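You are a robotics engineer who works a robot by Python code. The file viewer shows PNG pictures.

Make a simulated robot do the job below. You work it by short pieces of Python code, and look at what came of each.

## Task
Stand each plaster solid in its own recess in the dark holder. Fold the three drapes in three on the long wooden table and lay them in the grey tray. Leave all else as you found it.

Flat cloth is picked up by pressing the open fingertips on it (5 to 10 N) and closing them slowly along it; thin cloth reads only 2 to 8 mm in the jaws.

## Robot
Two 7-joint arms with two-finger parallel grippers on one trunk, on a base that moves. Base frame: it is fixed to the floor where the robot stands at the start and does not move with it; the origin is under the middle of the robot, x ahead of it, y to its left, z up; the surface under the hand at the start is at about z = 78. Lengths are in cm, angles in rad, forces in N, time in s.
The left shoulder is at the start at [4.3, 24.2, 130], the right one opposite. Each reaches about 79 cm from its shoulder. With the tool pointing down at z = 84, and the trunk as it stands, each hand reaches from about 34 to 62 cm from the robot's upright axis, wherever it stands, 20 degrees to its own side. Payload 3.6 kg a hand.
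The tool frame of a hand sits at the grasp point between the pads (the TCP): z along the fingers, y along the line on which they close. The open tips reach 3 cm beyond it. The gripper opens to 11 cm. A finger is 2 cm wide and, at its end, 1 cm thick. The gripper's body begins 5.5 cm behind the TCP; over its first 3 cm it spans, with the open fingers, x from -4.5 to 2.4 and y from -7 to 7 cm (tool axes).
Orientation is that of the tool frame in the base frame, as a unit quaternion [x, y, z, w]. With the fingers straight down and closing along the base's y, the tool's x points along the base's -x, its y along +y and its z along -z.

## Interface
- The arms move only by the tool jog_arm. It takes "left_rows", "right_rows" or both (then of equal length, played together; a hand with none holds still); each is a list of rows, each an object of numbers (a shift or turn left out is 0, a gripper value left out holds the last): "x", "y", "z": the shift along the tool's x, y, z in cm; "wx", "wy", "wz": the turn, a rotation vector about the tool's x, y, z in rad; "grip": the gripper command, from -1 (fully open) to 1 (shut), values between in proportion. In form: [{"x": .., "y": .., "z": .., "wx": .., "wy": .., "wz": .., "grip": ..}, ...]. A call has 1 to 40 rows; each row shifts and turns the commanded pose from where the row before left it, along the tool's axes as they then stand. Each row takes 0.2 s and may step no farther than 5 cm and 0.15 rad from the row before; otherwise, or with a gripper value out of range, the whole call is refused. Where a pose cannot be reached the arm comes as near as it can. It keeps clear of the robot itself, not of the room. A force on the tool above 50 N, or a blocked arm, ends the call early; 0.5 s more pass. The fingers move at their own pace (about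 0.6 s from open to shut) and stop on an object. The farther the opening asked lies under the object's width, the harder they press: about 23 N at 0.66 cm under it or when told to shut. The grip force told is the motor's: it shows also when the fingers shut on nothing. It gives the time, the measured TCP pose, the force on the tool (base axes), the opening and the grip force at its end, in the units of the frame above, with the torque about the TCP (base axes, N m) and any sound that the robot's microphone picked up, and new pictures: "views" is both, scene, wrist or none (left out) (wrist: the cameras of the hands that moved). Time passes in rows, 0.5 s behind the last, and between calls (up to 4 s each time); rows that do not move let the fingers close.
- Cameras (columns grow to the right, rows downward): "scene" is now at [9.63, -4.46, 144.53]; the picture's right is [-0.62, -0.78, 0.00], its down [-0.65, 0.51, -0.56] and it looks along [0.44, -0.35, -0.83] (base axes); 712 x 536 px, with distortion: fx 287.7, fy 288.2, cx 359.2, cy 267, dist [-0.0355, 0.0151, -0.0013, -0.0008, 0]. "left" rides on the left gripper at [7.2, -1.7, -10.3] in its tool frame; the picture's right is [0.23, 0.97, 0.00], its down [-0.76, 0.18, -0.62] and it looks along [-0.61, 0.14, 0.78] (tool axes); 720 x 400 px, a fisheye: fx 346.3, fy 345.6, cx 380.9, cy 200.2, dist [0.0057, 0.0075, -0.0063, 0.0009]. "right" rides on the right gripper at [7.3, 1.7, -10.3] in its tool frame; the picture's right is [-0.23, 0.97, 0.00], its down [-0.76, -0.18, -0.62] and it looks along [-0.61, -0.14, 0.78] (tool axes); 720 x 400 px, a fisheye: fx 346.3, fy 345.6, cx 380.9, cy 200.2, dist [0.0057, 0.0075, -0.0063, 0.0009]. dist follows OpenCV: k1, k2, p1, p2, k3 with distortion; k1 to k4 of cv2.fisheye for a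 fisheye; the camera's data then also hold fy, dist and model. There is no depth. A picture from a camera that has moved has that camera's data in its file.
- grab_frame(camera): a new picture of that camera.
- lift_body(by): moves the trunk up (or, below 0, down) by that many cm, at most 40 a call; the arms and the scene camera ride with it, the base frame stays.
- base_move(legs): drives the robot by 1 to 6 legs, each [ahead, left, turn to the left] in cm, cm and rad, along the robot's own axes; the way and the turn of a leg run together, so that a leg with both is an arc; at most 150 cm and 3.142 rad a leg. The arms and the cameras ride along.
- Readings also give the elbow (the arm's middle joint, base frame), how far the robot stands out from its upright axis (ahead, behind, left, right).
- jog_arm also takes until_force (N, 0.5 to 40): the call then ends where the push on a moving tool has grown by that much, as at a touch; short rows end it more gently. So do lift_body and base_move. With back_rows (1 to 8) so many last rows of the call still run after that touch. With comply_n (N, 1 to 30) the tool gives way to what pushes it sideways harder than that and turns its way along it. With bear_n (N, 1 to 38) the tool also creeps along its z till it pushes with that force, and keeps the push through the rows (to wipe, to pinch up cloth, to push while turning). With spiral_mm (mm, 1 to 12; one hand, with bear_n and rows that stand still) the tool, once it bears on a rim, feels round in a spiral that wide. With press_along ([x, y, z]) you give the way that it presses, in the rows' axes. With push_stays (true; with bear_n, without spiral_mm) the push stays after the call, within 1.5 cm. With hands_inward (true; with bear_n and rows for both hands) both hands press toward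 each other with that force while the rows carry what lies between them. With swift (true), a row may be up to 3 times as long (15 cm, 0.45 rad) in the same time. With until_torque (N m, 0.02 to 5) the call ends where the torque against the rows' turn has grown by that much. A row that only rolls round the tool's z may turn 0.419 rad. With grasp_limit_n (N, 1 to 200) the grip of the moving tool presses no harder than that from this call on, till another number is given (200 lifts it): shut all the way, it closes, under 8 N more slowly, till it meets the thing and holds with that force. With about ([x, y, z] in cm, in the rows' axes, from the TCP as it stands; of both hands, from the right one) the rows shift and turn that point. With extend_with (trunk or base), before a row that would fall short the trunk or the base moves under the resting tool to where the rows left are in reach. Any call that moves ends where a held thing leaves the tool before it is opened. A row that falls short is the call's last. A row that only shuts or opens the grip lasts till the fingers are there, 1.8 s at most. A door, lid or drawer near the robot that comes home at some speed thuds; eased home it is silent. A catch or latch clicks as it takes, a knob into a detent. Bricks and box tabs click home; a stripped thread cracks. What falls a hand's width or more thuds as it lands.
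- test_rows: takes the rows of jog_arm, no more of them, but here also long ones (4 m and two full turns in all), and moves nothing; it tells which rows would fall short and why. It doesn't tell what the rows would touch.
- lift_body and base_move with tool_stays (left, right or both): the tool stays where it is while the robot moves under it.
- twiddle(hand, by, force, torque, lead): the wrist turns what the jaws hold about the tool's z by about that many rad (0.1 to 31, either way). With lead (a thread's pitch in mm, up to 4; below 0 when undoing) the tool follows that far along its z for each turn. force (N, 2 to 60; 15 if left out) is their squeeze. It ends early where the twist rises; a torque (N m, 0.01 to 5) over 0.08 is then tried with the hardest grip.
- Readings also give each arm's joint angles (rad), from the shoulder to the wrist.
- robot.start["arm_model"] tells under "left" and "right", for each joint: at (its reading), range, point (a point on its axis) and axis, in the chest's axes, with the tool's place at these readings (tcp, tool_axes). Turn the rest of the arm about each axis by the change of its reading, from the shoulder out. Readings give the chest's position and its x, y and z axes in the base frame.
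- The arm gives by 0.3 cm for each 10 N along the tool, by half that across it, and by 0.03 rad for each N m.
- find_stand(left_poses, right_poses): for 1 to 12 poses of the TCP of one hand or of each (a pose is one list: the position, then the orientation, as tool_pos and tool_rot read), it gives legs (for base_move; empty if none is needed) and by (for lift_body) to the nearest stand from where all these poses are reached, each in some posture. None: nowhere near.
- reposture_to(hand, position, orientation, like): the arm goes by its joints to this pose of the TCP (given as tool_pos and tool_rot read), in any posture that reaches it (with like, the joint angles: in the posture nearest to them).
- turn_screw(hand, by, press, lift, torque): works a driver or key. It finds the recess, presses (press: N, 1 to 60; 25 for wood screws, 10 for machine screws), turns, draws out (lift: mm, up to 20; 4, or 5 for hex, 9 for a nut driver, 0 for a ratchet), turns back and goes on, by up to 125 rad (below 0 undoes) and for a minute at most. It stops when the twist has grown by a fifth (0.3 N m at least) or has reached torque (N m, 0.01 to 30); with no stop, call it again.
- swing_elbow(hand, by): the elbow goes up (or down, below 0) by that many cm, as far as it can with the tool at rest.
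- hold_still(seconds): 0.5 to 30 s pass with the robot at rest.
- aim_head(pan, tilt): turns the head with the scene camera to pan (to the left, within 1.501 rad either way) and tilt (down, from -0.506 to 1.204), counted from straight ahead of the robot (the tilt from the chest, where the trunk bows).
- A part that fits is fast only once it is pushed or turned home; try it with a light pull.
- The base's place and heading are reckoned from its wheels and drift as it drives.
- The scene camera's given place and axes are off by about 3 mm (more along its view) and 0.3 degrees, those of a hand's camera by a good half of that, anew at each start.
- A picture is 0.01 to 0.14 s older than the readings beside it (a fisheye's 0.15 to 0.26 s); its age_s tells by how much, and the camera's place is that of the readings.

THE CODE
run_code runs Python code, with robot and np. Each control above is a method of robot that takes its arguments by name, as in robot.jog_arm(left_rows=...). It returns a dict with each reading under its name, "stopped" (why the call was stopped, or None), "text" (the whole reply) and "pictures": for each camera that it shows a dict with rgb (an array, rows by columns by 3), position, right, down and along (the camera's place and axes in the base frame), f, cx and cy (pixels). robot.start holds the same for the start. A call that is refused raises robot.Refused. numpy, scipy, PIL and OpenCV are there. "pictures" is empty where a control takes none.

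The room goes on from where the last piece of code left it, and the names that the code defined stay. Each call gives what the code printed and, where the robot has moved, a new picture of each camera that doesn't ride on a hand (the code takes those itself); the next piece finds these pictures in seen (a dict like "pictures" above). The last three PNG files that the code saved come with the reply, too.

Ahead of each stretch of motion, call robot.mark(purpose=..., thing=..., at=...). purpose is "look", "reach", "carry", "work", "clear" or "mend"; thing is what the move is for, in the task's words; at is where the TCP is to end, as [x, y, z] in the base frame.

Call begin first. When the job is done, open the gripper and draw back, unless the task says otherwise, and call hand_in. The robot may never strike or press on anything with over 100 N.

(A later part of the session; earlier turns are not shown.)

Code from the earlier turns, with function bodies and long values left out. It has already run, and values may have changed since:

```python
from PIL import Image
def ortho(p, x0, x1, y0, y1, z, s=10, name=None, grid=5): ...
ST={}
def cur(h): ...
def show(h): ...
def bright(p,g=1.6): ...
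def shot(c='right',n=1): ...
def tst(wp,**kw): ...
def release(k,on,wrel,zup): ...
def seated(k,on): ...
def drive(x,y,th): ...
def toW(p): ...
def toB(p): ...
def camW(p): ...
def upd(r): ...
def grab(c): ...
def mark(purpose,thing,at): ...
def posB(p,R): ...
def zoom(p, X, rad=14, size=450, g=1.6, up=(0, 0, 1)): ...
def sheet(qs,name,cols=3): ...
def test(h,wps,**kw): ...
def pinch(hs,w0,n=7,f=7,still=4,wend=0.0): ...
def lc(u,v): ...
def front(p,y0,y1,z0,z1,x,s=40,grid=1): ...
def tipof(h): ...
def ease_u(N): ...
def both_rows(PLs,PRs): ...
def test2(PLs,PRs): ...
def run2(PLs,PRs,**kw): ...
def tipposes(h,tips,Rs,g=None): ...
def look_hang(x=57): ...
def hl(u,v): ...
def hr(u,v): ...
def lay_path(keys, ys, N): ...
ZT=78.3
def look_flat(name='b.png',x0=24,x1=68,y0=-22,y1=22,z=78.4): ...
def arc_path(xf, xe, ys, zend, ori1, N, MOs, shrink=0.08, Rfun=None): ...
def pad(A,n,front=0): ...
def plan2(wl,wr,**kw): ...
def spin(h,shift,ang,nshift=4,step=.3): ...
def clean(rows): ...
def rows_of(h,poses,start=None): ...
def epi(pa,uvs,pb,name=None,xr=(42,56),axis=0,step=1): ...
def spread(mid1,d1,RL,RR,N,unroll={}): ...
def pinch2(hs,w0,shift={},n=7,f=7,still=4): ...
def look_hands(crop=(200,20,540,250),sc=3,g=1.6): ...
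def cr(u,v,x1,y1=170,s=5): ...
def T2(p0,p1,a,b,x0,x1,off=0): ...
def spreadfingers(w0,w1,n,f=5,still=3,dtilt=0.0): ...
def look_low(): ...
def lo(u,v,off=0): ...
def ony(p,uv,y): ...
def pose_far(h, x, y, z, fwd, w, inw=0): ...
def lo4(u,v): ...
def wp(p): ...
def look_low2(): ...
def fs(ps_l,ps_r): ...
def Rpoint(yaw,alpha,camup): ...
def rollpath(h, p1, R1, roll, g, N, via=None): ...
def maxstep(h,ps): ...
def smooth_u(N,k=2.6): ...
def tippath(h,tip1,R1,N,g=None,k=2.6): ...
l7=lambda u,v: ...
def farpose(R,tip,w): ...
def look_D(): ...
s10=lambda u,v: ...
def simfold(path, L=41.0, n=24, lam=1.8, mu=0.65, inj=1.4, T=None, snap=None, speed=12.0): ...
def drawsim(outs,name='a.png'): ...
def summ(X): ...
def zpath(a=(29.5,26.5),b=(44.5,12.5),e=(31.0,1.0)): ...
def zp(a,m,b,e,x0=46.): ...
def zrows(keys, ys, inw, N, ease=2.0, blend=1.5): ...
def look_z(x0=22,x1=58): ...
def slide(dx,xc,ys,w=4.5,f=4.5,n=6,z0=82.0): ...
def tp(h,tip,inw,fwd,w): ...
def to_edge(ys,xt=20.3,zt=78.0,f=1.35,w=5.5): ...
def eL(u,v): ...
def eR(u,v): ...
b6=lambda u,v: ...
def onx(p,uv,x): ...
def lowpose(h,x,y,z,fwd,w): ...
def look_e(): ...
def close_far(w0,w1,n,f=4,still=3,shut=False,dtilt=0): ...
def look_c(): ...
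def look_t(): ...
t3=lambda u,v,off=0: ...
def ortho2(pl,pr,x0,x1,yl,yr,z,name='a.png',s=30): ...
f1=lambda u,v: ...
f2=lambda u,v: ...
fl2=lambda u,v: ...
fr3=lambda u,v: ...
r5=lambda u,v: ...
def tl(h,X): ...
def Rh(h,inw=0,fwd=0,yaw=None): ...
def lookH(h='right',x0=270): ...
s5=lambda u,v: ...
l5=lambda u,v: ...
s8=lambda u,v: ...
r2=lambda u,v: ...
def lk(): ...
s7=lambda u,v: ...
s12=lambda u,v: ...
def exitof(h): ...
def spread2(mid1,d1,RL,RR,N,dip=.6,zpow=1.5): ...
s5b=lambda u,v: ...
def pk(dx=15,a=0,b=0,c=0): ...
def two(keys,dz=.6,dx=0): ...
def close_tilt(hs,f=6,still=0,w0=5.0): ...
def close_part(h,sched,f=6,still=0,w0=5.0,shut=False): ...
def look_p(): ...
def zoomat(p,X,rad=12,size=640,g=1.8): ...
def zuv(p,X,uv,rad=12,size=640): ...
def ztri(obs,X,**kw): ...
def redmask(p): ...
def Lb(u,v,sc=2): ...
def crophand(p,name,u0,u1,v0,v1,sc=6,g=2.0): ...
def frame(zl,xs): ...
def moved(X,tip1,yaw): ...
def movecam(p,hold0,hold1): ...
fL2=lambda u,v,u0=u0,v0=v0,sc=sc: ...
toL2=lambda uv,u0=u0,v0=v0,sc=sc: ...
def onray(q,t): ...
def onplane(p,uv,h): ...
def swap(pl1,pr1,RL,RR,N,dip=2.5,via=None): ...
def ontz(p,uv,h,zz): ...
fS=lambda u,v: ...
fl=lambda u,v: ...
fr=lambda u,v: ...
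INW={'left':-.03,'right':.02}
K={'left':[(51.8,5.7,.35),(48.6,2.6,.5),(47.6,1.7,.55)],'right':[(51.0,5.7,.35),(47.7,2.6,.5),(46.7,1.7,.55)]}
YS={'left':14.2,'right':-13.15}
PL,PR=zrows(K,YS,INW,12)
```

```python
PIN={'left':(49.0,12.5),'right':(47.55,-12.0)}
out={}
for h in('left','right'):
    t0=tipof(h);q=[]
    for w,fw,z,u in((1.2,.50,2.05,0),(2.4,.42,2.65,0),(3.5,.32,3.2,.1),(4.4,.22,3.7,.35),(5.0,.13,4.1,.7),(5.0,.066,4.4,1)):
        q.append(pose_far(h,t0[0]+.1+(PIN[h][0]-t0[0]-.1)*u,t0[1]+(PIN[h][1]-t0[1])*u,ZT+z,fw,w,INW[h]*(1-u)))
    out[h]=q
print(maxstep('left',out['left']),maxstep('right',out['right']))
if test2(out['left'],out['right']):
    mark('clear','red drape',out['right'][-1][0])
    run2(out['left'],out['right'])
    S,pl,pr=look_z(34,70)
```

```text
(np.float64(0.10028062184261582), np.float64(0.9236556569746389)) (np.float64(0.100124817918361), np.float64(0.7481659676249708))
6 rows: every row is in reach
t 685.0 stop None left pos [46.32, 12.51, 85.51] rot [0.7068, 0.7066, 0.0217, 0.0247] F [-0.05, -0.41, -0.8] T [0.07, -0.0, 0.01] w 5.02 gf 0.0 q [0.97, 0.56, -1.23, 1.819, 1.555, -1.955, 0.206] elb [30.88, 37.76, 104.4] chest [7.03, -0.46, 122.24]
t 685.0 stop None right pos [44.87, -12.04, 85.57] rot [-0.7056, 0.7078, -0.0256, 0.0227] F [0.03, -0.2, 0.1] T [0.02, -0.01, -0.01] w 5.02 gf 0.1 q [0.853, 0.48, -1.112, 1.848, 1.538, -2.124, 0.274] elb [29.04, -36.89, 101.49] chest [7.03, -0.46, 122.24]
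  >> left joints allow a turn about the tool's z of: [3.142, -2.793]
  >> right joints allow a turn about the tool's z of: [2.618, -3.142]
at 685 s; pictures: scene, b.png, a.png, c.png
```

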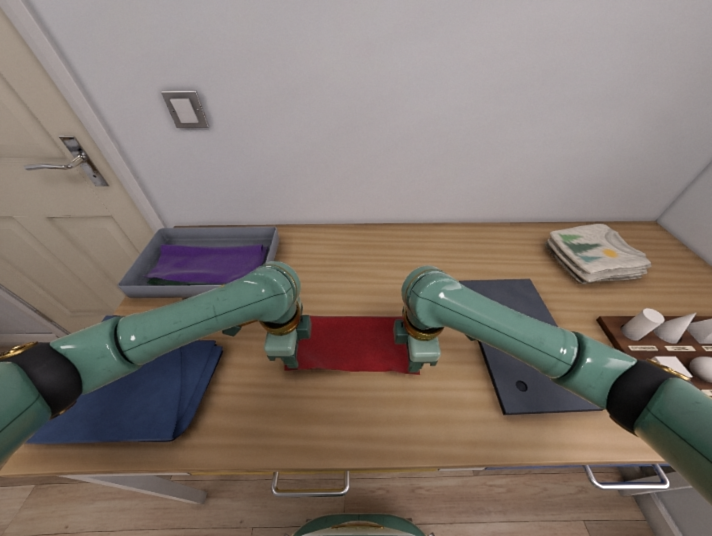

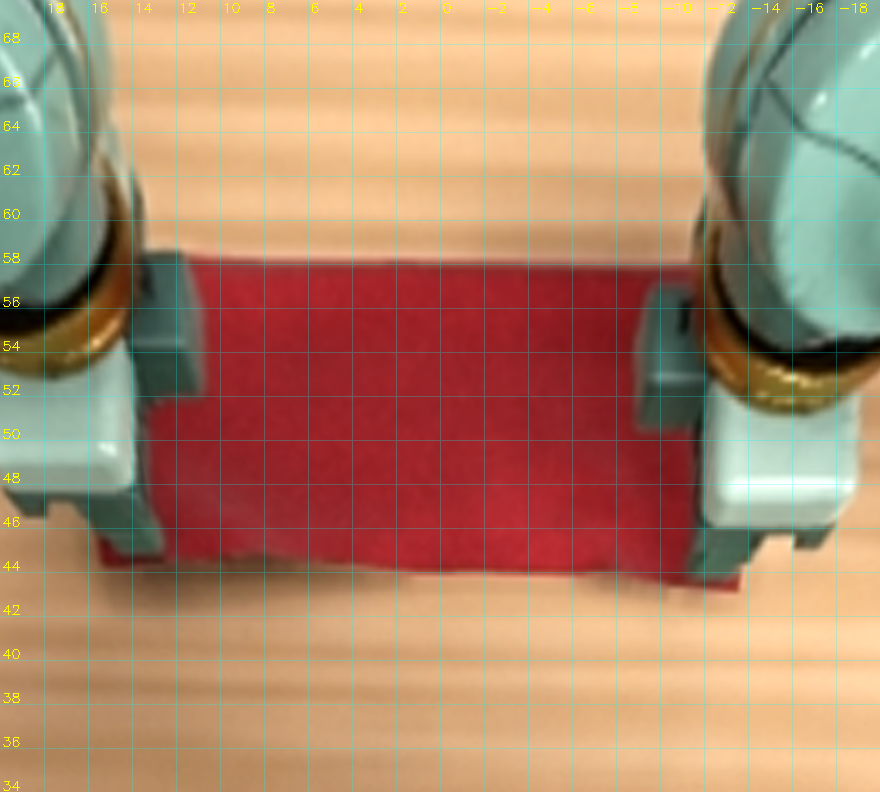

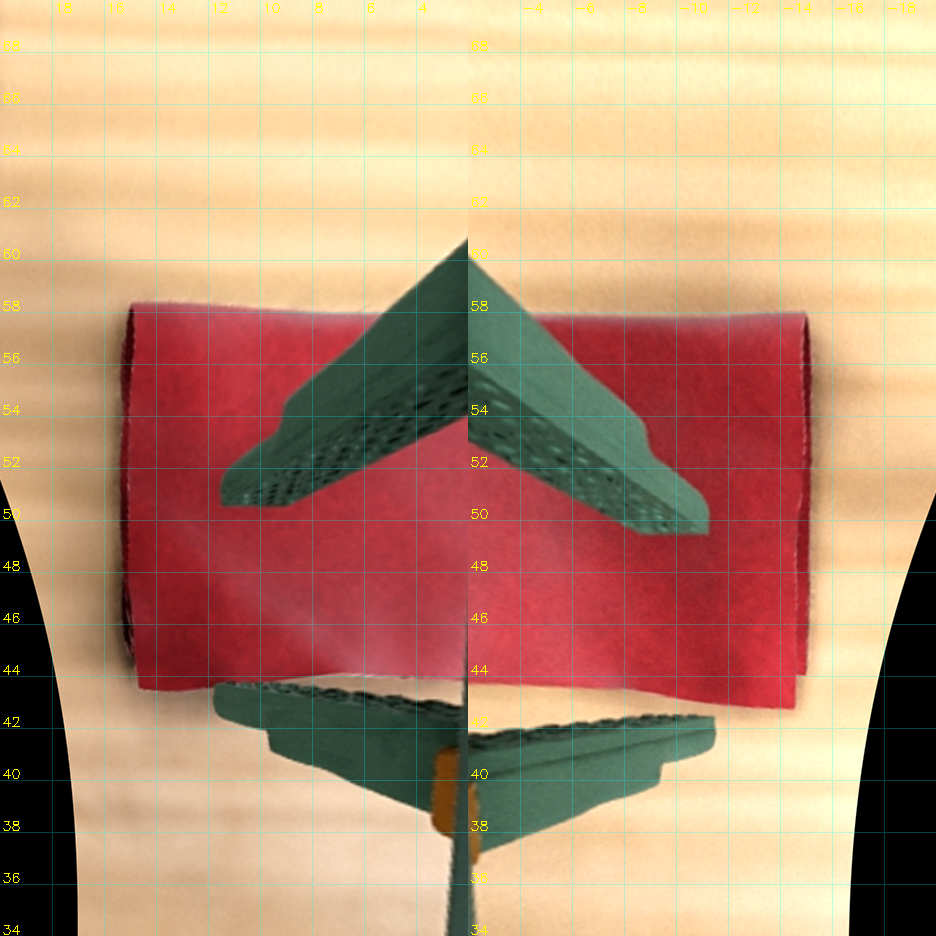

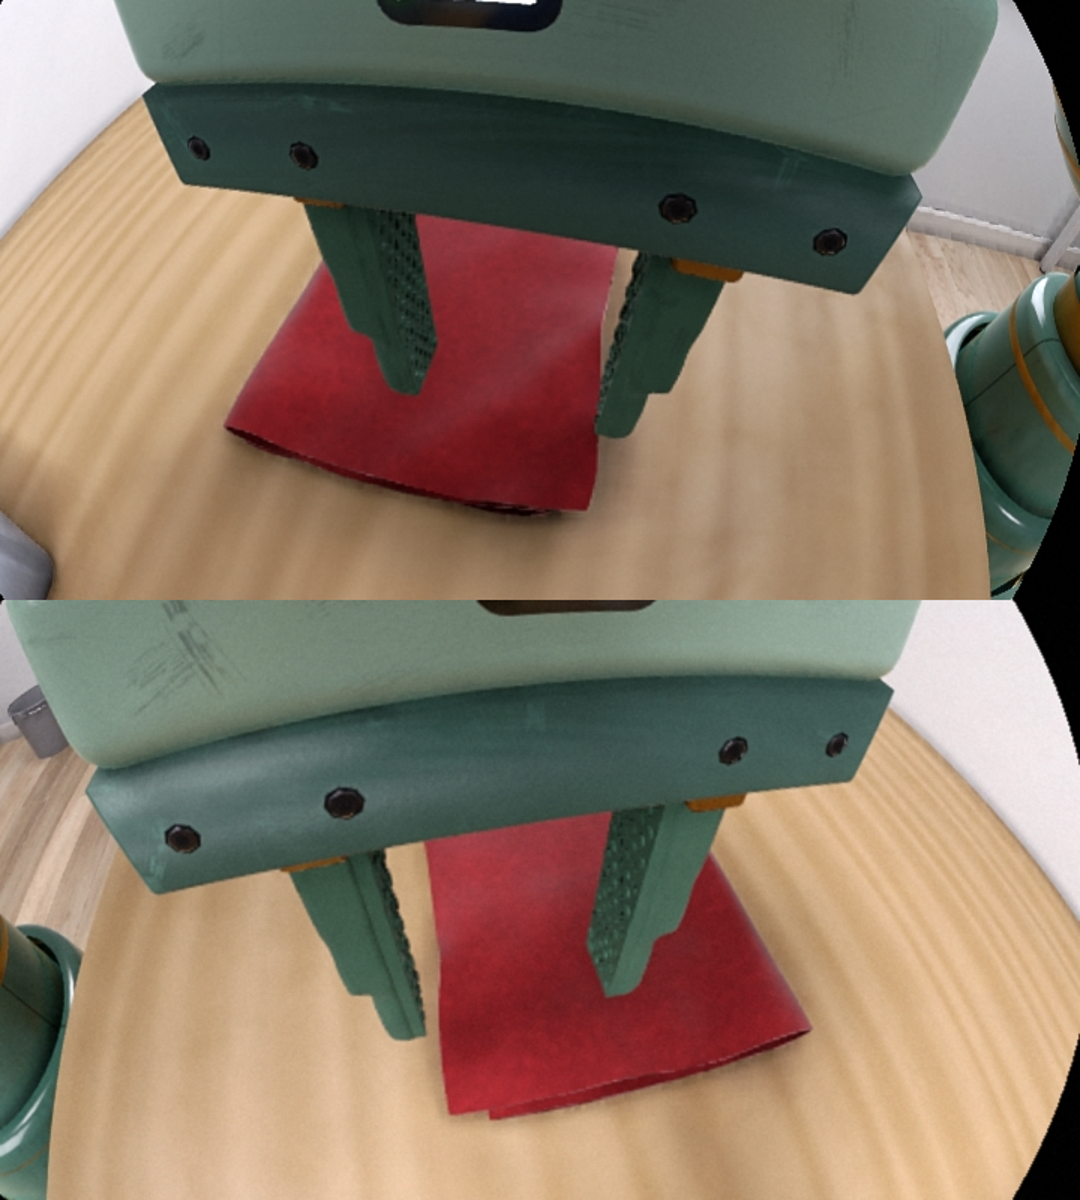

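```python
pl=shot('left',8);pr=shot('right',8)
ortho2(bright(pl,1.4),bright(pr,1.3),40,52,(8,18),(-18,-8),78.5,s=70)
crophand(pl,'c.png',290,430,290,370,9,3.5)
```

```text
at 685 s; pictures: a.png, c.png
```

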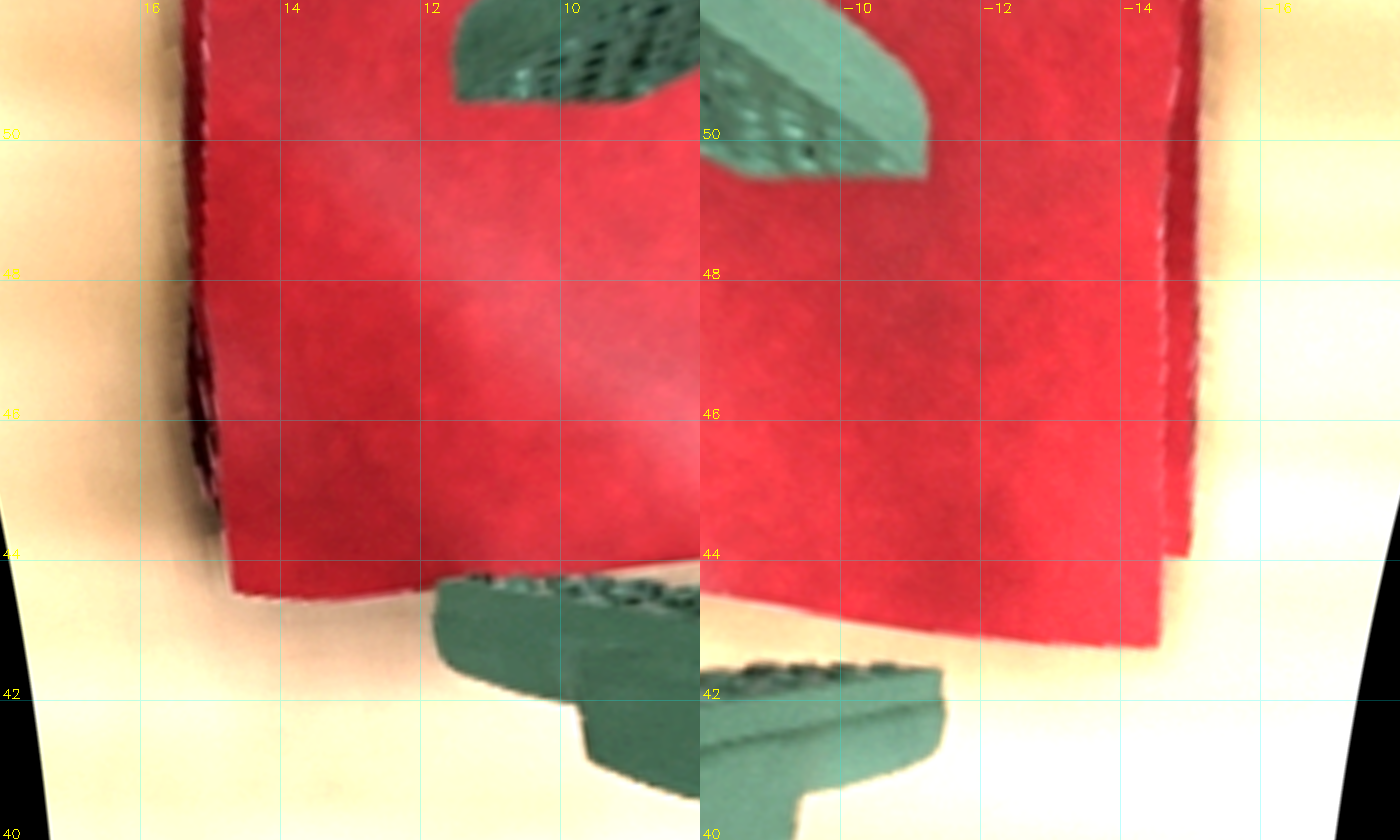

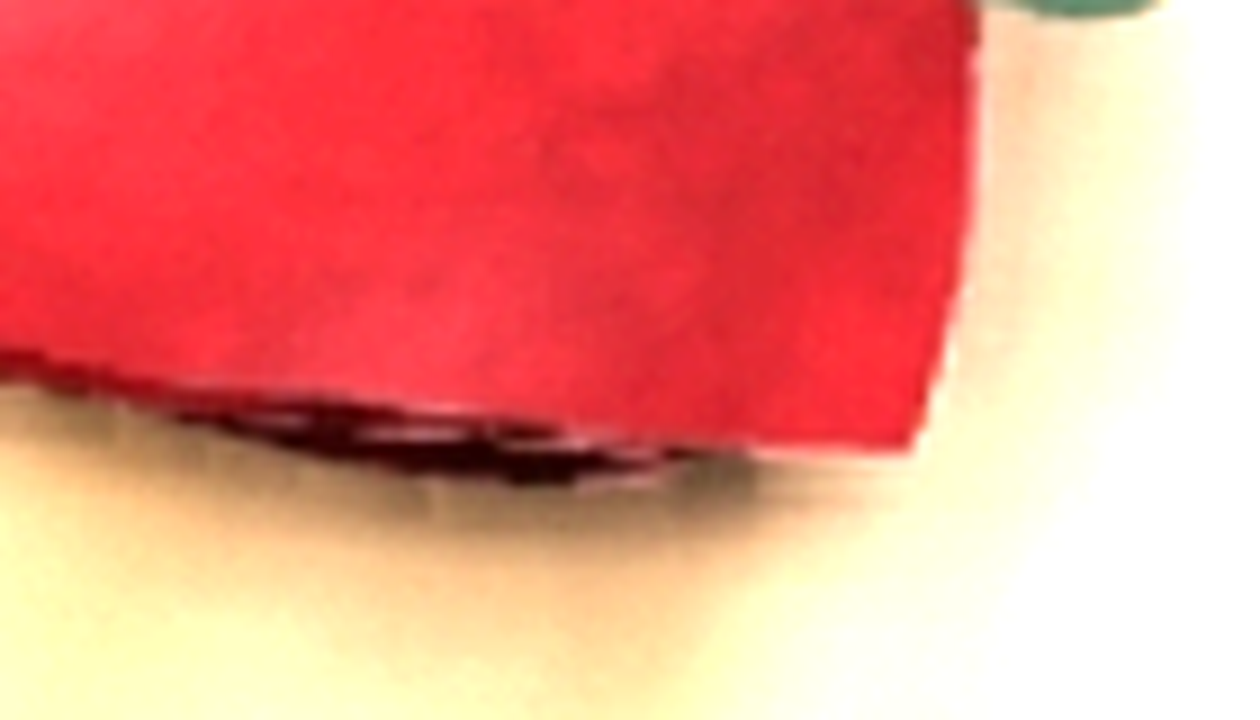

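```python
PIN={'left':(48.15,12.5),'right':(47.5,-12.1)}
out={}
for h in('left','right'):
    p,R=cur(h);yd=R.apply([0,1,0]);yd*=np.sign(yd[0]);f0=tipof(h)+yd*2.5
    out[h]=[pose_far(h,f0[0]+(PIN[h][0]-f0[0])*min(1,2*u),f0[1]+(PIN[h][1]-f0[1])*min(1,2*u),f0[2]+(79.05-f0[2])*u,.066,5.0) for u in(.25,.62,.88,1)]
mark('reach','red drape',out['right'][-1][0])
run2(out['left'],out['right'])
print([np.round(tipof(h),2) for h in('left','right')])
if ST['stopped'] is None or True:
    mark('work','red drape',cur('right')[0]+[2,0,-.5])
    close_tilt(['left','right'],f=6,still=3)
    S,pl,pr=look_p()
```

```text
t 686.3 stop None left pos [45.48, 12.51, 81.84] rot [0.7068, 0.7066, 0.0236, 0.0245] F [-0.1, -0.01, -0.2] T [0.02, -0.01, 0.0] w 5.02 gf 0.1 q [0.895, 0.548, -1.246, 1.775, 1.431, -1.866, 0.145] elb [29.59, 37.41, 102.7] chest [7.04, -0.46, 122.24]
t 686.3 stop None right pos [44.87, -12.06, 81.77] rot [-0.7066, 0.7068, -0.0224, 0.0255] F [-0.19, -0.13, 0.1] T [0.0, -0.03, 0.0] w 5.02 gf 0.0 q [0.784, 0.464, -1.11, 1.768, 1.396, -1.998, 0.152] elb [27.75, -36.36, 99.99] chest [7.04, -0.46, 122.24]
  >> left joints allow a turn about the tool's z of: [3.142, -3.316]
  >> right joints allow a turn about the tool's z of: [3.316, -3.142]
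[array([45.68, 12.51, 78.85]), array([ 45.07, -12.05,  78.78])]
t 689.4 stop None left pos [47.44, 12.38, 81.33] rot [0.708, 0.7036, 0.0428, 0.0423] F [-1.65, -2.03, 5.4] T [0.09, 0.01, 0.01] w 1.27 gf 21.5 q [0.895, 0.525, -1.237, 1.719, 1.356, -1.81, 0.082] elb [29.77, 36.82, 102.5] chest [6.96, -0.48, 122.25]
t 689.4 stop None right pos [46.85, -12.01, 81.27] rot [-0.7053, 0.7066, -0.0372, 0.0435] F [0.26, 1.85, 5.0] T [0.05, -0.05, 0.01] w 0.39 gf 12.0 q [0.789, 0.445, -1.101, 1.71, 1.318, -1.927, 0.079] elb [27.99, -35.79, 99.91] chest [6.96, -0.48, 122.25]
  >> left joints allow a turn about the tool's z of: [3.142, -3.491]
  >> right joints allow a turn about the tool's z of: [3.316, -3.142]
at 689 s; pictures: scene, b.png, c.png
```

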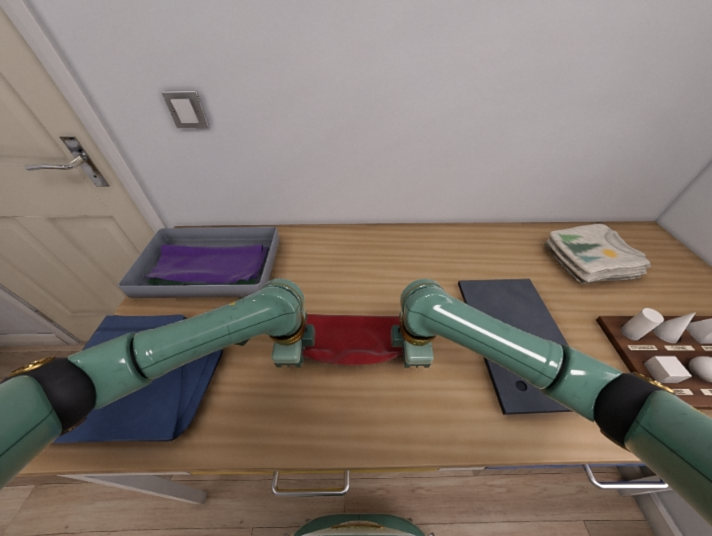

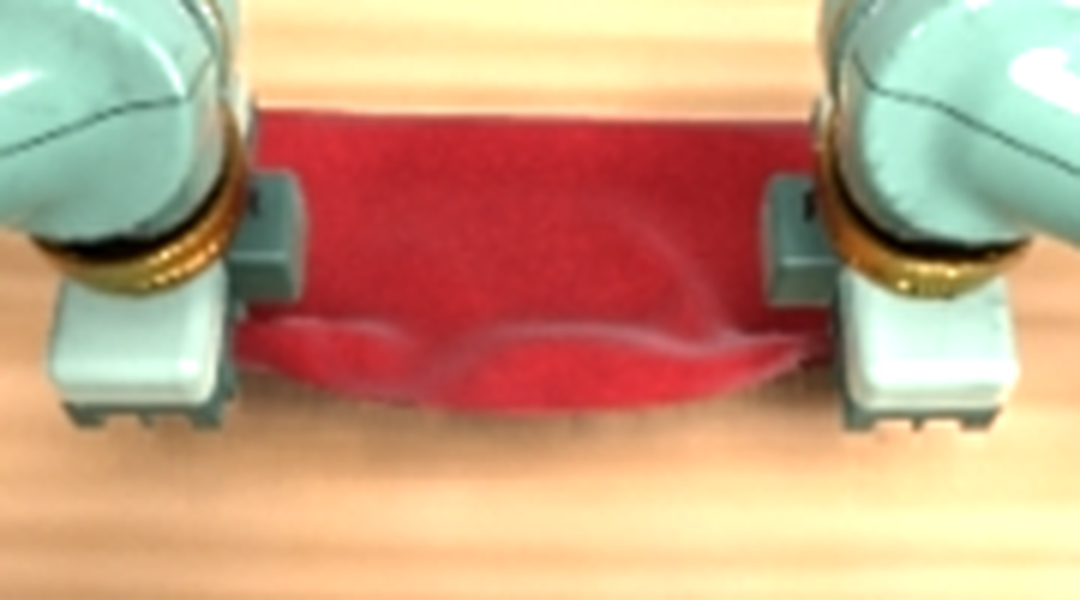

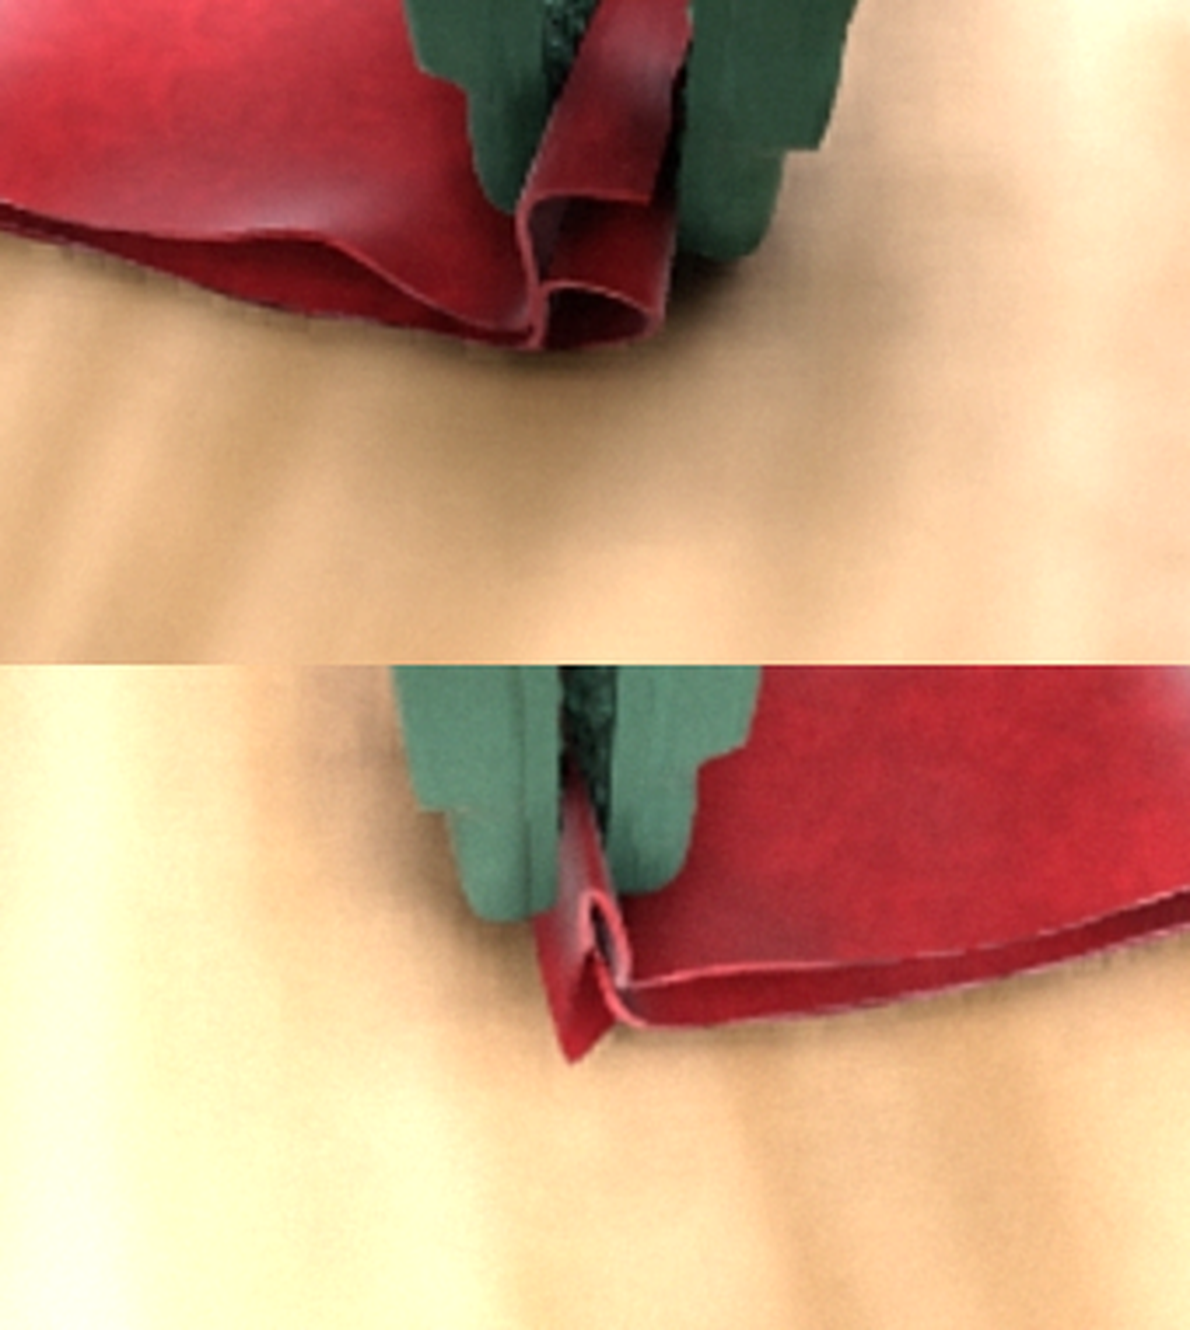

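```python
tl_,tr_=tipof('left'),tipof('right');print(tl_,tr_)
YS={'left':tl_[1],'right':tr_[1]};INW={'left':0,'right':0}
K={h:[(t[0]+.2,2.2,.15),(t[0]+1.6,5.2,.23)] for h,t in(('left',tl_),('right',tr_))}
PL,PR=zrows(K,YS,INW,6)
mark('carry','red drape',PR[-1][0])
run2(PL,PR)
S,pl,pr=look_p()
```

```text
[47.8   12.381 78.352] [ 47.192 -11.984  78.29 ]
t 690.9 stop None left pos [48.77, 12.47, 86.2] rot [0.7009, 0.7042, 0.0813, 0.0789] F [-0.43, -0.56, -0.5] T [0.06, -0.06, 0.01] w 1.25 gf 20.8 q [0.96, 0.562, -1.223, 1.845, 1.368, -1.894, 0.194] elb [30.64, 37.86, 104.2] chest [7.06, -0.48, 122.25]
t 690.9 stop None right pos [48.13, -12.01, 86.22] rot [-0.7029, 0.7026, -0.0791, 0.0783] F [-0.48, -0.16, -0.2] T [0.01, -0.04, 0.0] w 0.34 gf 22.7 q [0.852, 0.473, -1.094, 1.838, 1.344, -2.03, 0.188] elb [29.11, -36.67, 101.42] chest [7.06, -0.48, 122.25]
  >> left joints allow a turn about the tool's z of: [3.142, -3.316]
  >> right joints allow a turn about the tool's z of: [3.316, -3.142]
at 691 s; pictures: scene, b.png, c.png
```

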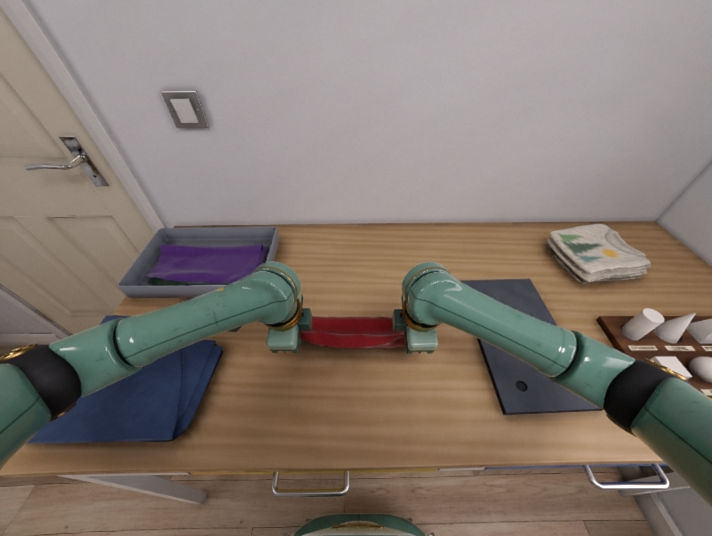

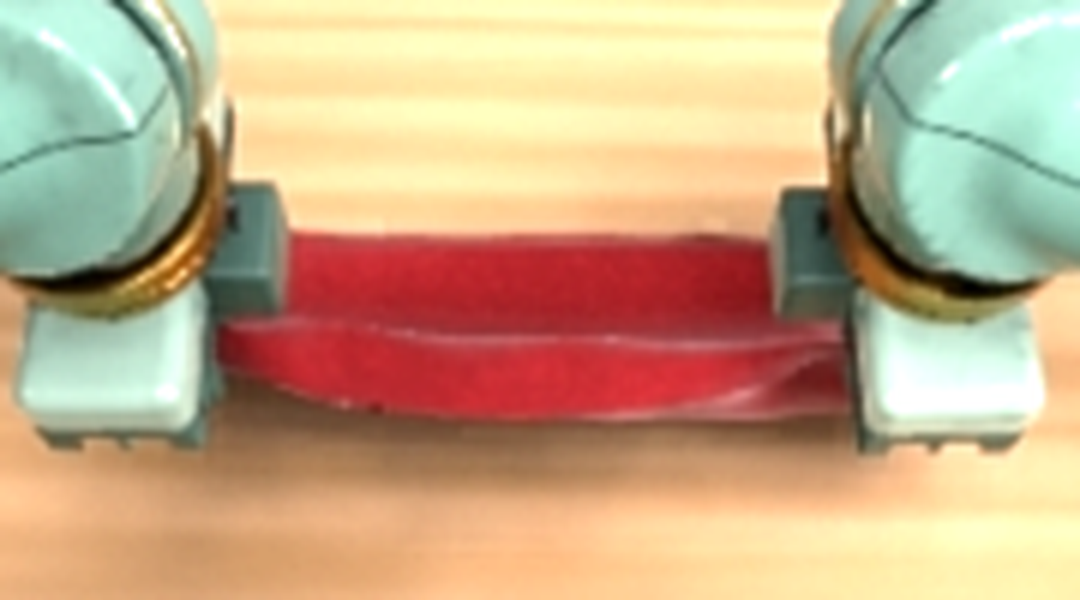

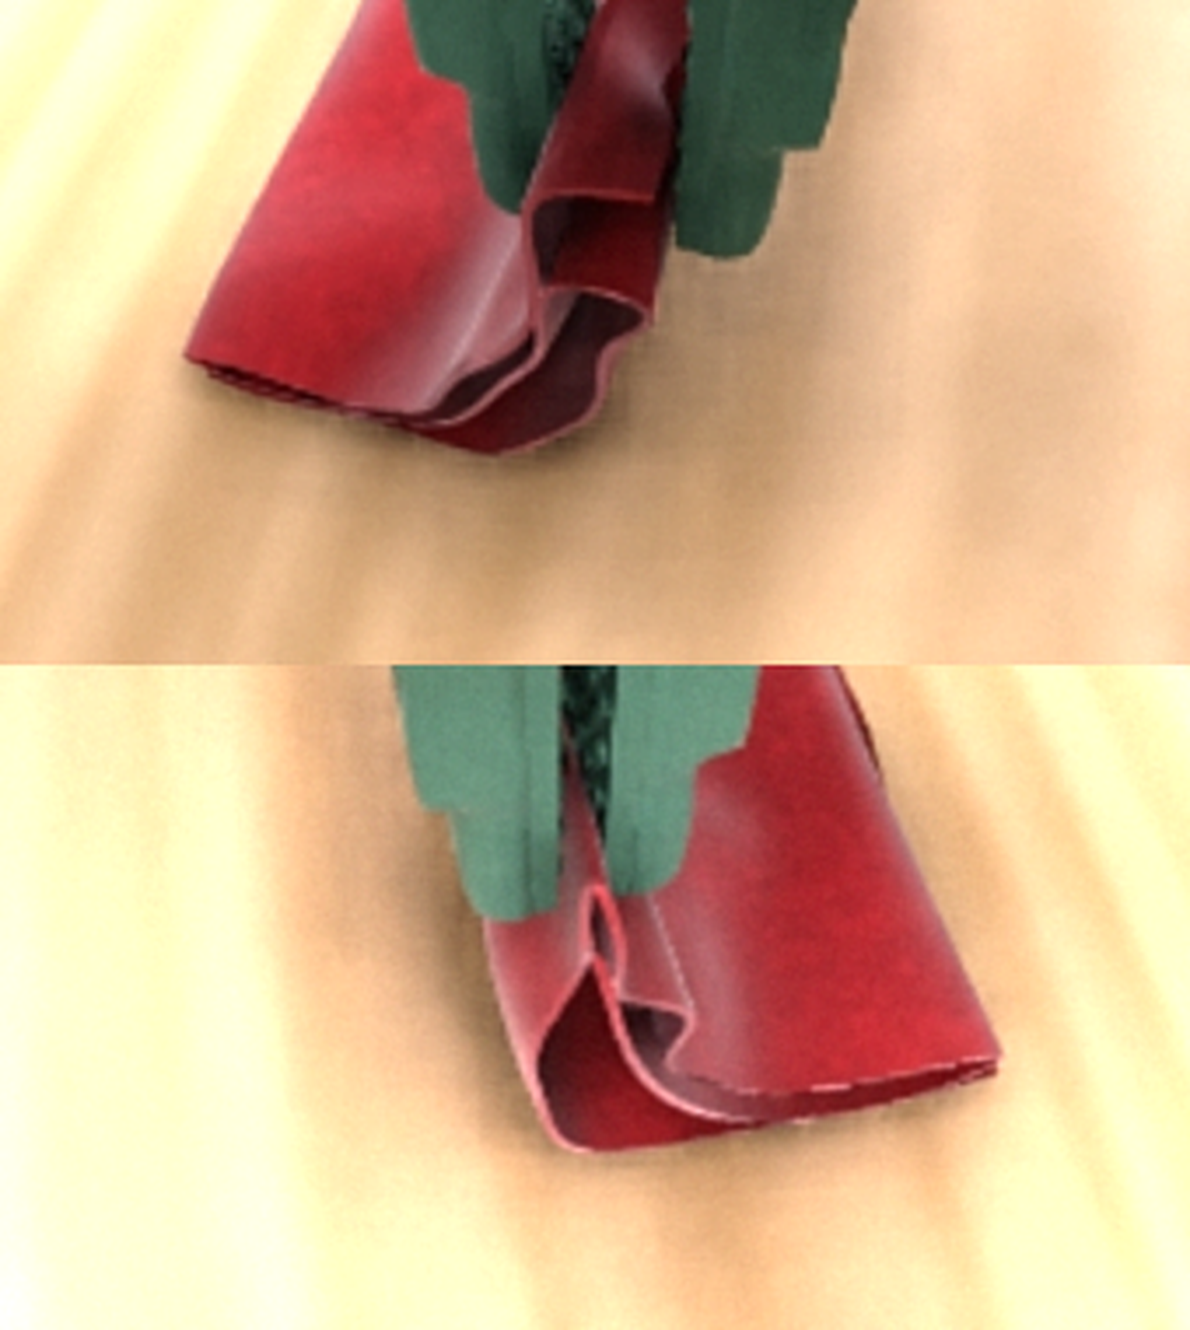

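```python
K={h:[(t[0]+3.7,9.5,.33),(54.5,14,.42),(59,21.5,.55)] for h,t in(('left',tl_),('right',tr_))}
PL,PR=zrows(K,YS,INW,12)
if test2(PL,PR):
    mark('carry','red drape',PR[-1][0])
    run2(PL,PR)
    S,pl,pr=look_hang()
    Image.fromarray(front(bright(S,1.8),-20,20,80,106,58.5,s=28,grid=2)).save('b.png')
```

```text
12 rows: every row is in reach
t 693.9 stop None left pos [57.51, 12.36, 102.4] rot [0.679, 0.6824, 0.1908, 0.192] F [-0.46, -0.36, -0.7] T [0.05, -0.07, 0.03] w 1.25 gf 21.4 q [1.237, 0.541, -1.117, 1.878, 1.415, -2.021, 0.216] elb [35.05, 37.31, 111.0] chest [7.05, -0.48, 122.28]
t 693.9 stop None right pos [57.32, -11.89, 102.32] rot [-0.6815, 0.6782, -0.1959, 0.1931] F [-0.95, -0.43, -0.4] T [0.03, -0.08, 0.02] w 0.34 gf 23.4 q [1.127, 0.426, -0.983, 1.857, 1.37, -2.161, 0.199] elb [34.5, -35.48, 107.8] chest [7.05, -0.48, 122.28]
  >> left joints allow a turn about the tool's z of: [3.142, -3.491]
  >> right joints allow a turn about the tool's z of: [3.491, -3.142]
at 695 s; pictures: scene, a.png, c.png, b.png
```

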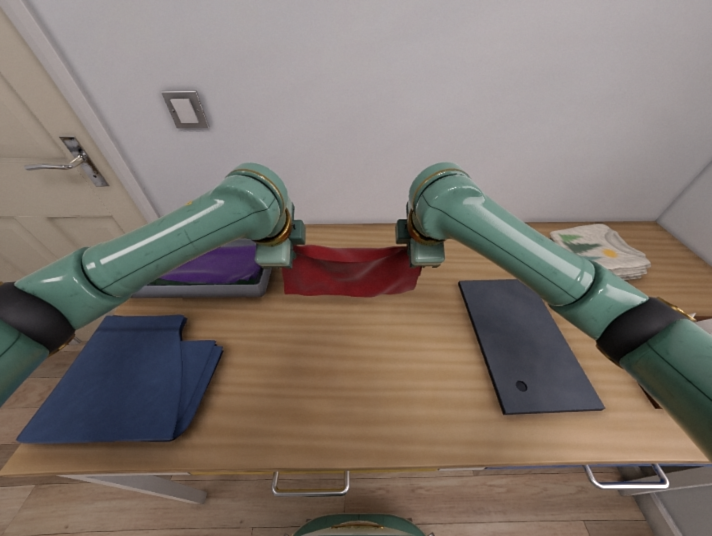

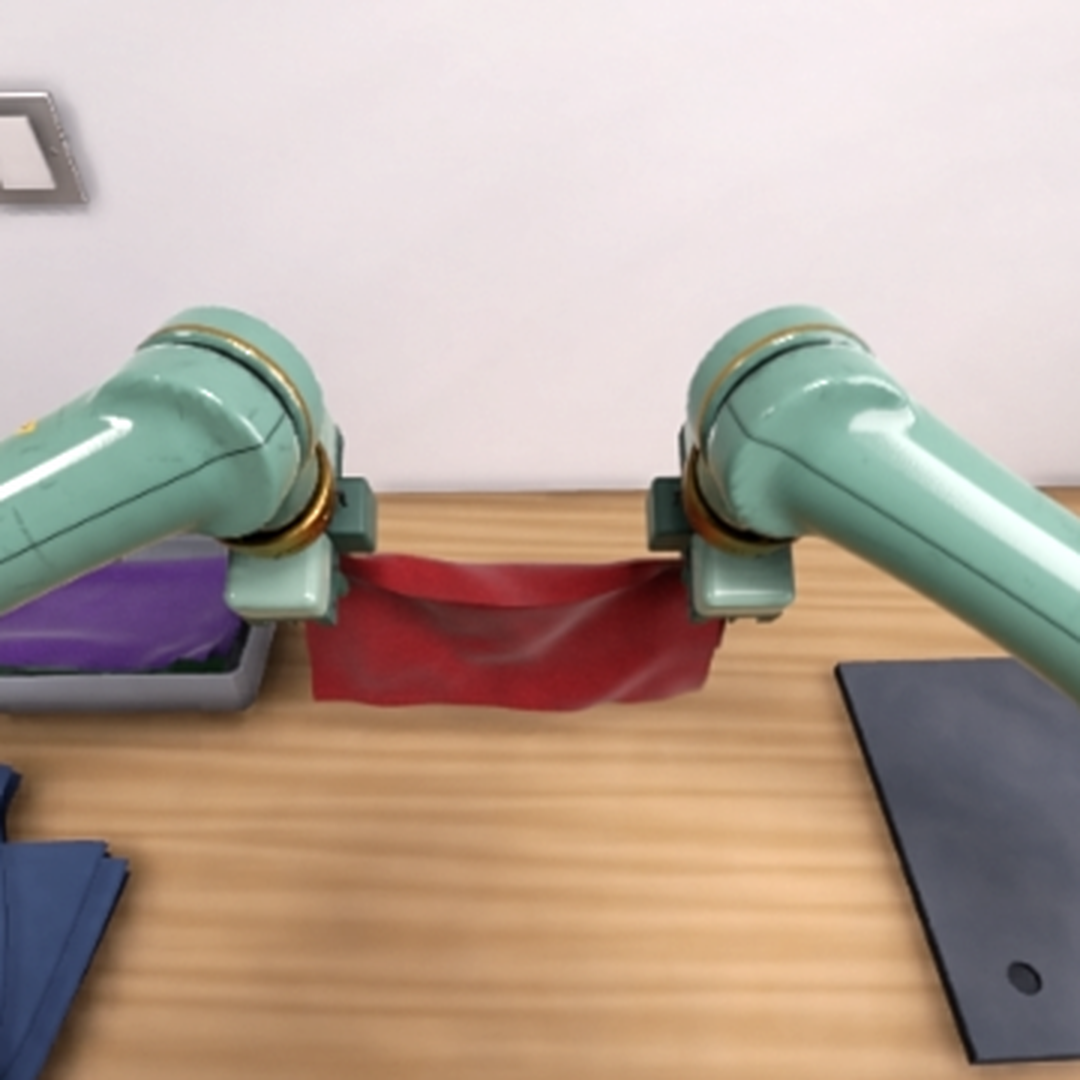

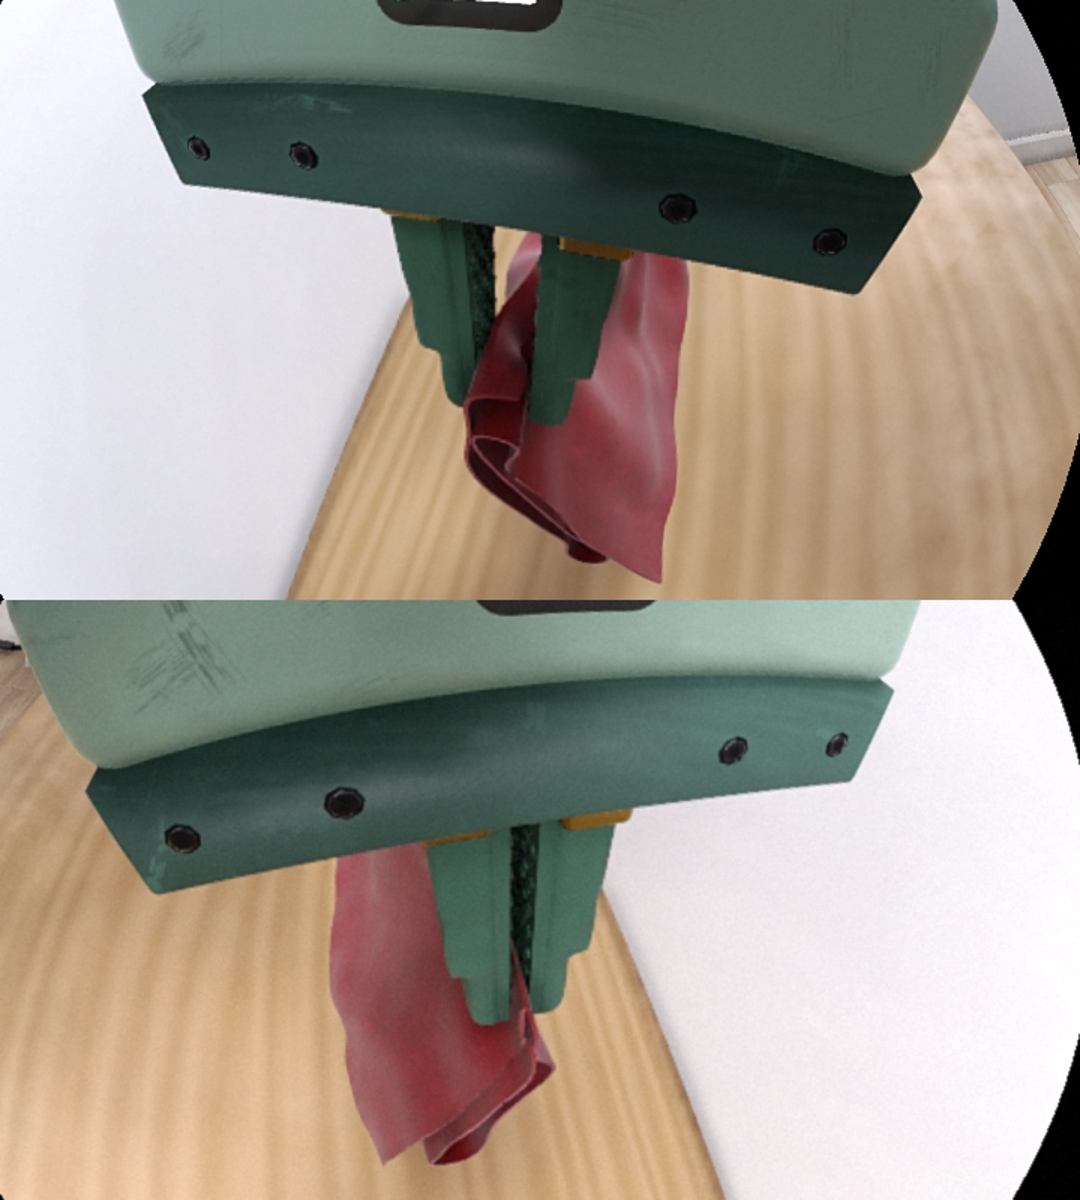

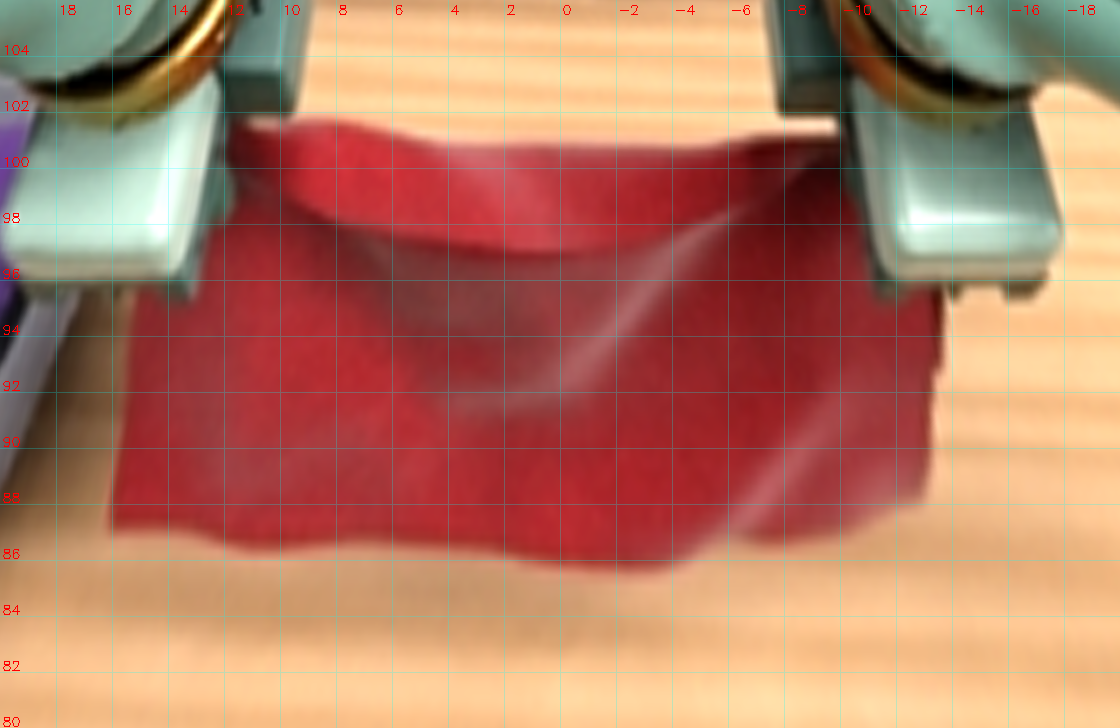

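```python
print(ST['robot x, y, heading'])
dy=41.3-0.2
mark('carry','red drape',[57.4,-11.9+dy,102.3])
x0_,y0_,t0_=ST['robot x, y, heading']
r=upd(robot.base_move(legs=drive(3,y0_+dy,0)));print(ST['robot x, y, heading'],r['stopped'])
r=upd(robot.lift_body(by=-8,tool_stays='both'));show('left');show('right')
S=shot('scene',6);pl=shot('left',4);pr=shot('right',4)
ortho(bright(S,1.6),58,96,18,66,80,s=22,name='b.png',grid=2)
Image.fromarray(np.vstack([bright(pl,1.4)['rgb'][::-1,::-1],bright(pr,1.4)['rgb'][::-1,::-1]])).resize((1080,1200)).save('c.png')
```

```text
[2.99, -0.85, -0.002]
[3.11, 40.02, -0.004] None
t 699.5 stop None left pos [57.81, 52.81, 102.42] rot [0.678, 0.6834, 0.1909, 0.192] F [-0.12, -0.62, -0.6] T [0.07, -0.04, 0.03] w 1.25 gf 20.7 q [1.494, 0.562, -1.098, 1.981, 1.742, -2.244, 0.426] elb [39.28, 78.34, 107.99] chest [9.99, 39.88, 114.4]
t 699.5 stop None right pos [57.79, 28.55, 102.34] rot [-0.6814, 0.678, -0.1958, 0.1941] F [-0.77, -0.3, -0.5] T [0.03, -0.08, 0.01] w 0.34 gf 22.5 q [1.396, 0.449, -0.986, 1.957, 1.74, -2.414, 0.469] elb [39.47, 4.2, 105.2] chest [9.99, 39.88, 114.4]
at 700 s; pictures: scene, b.png, c.png
```

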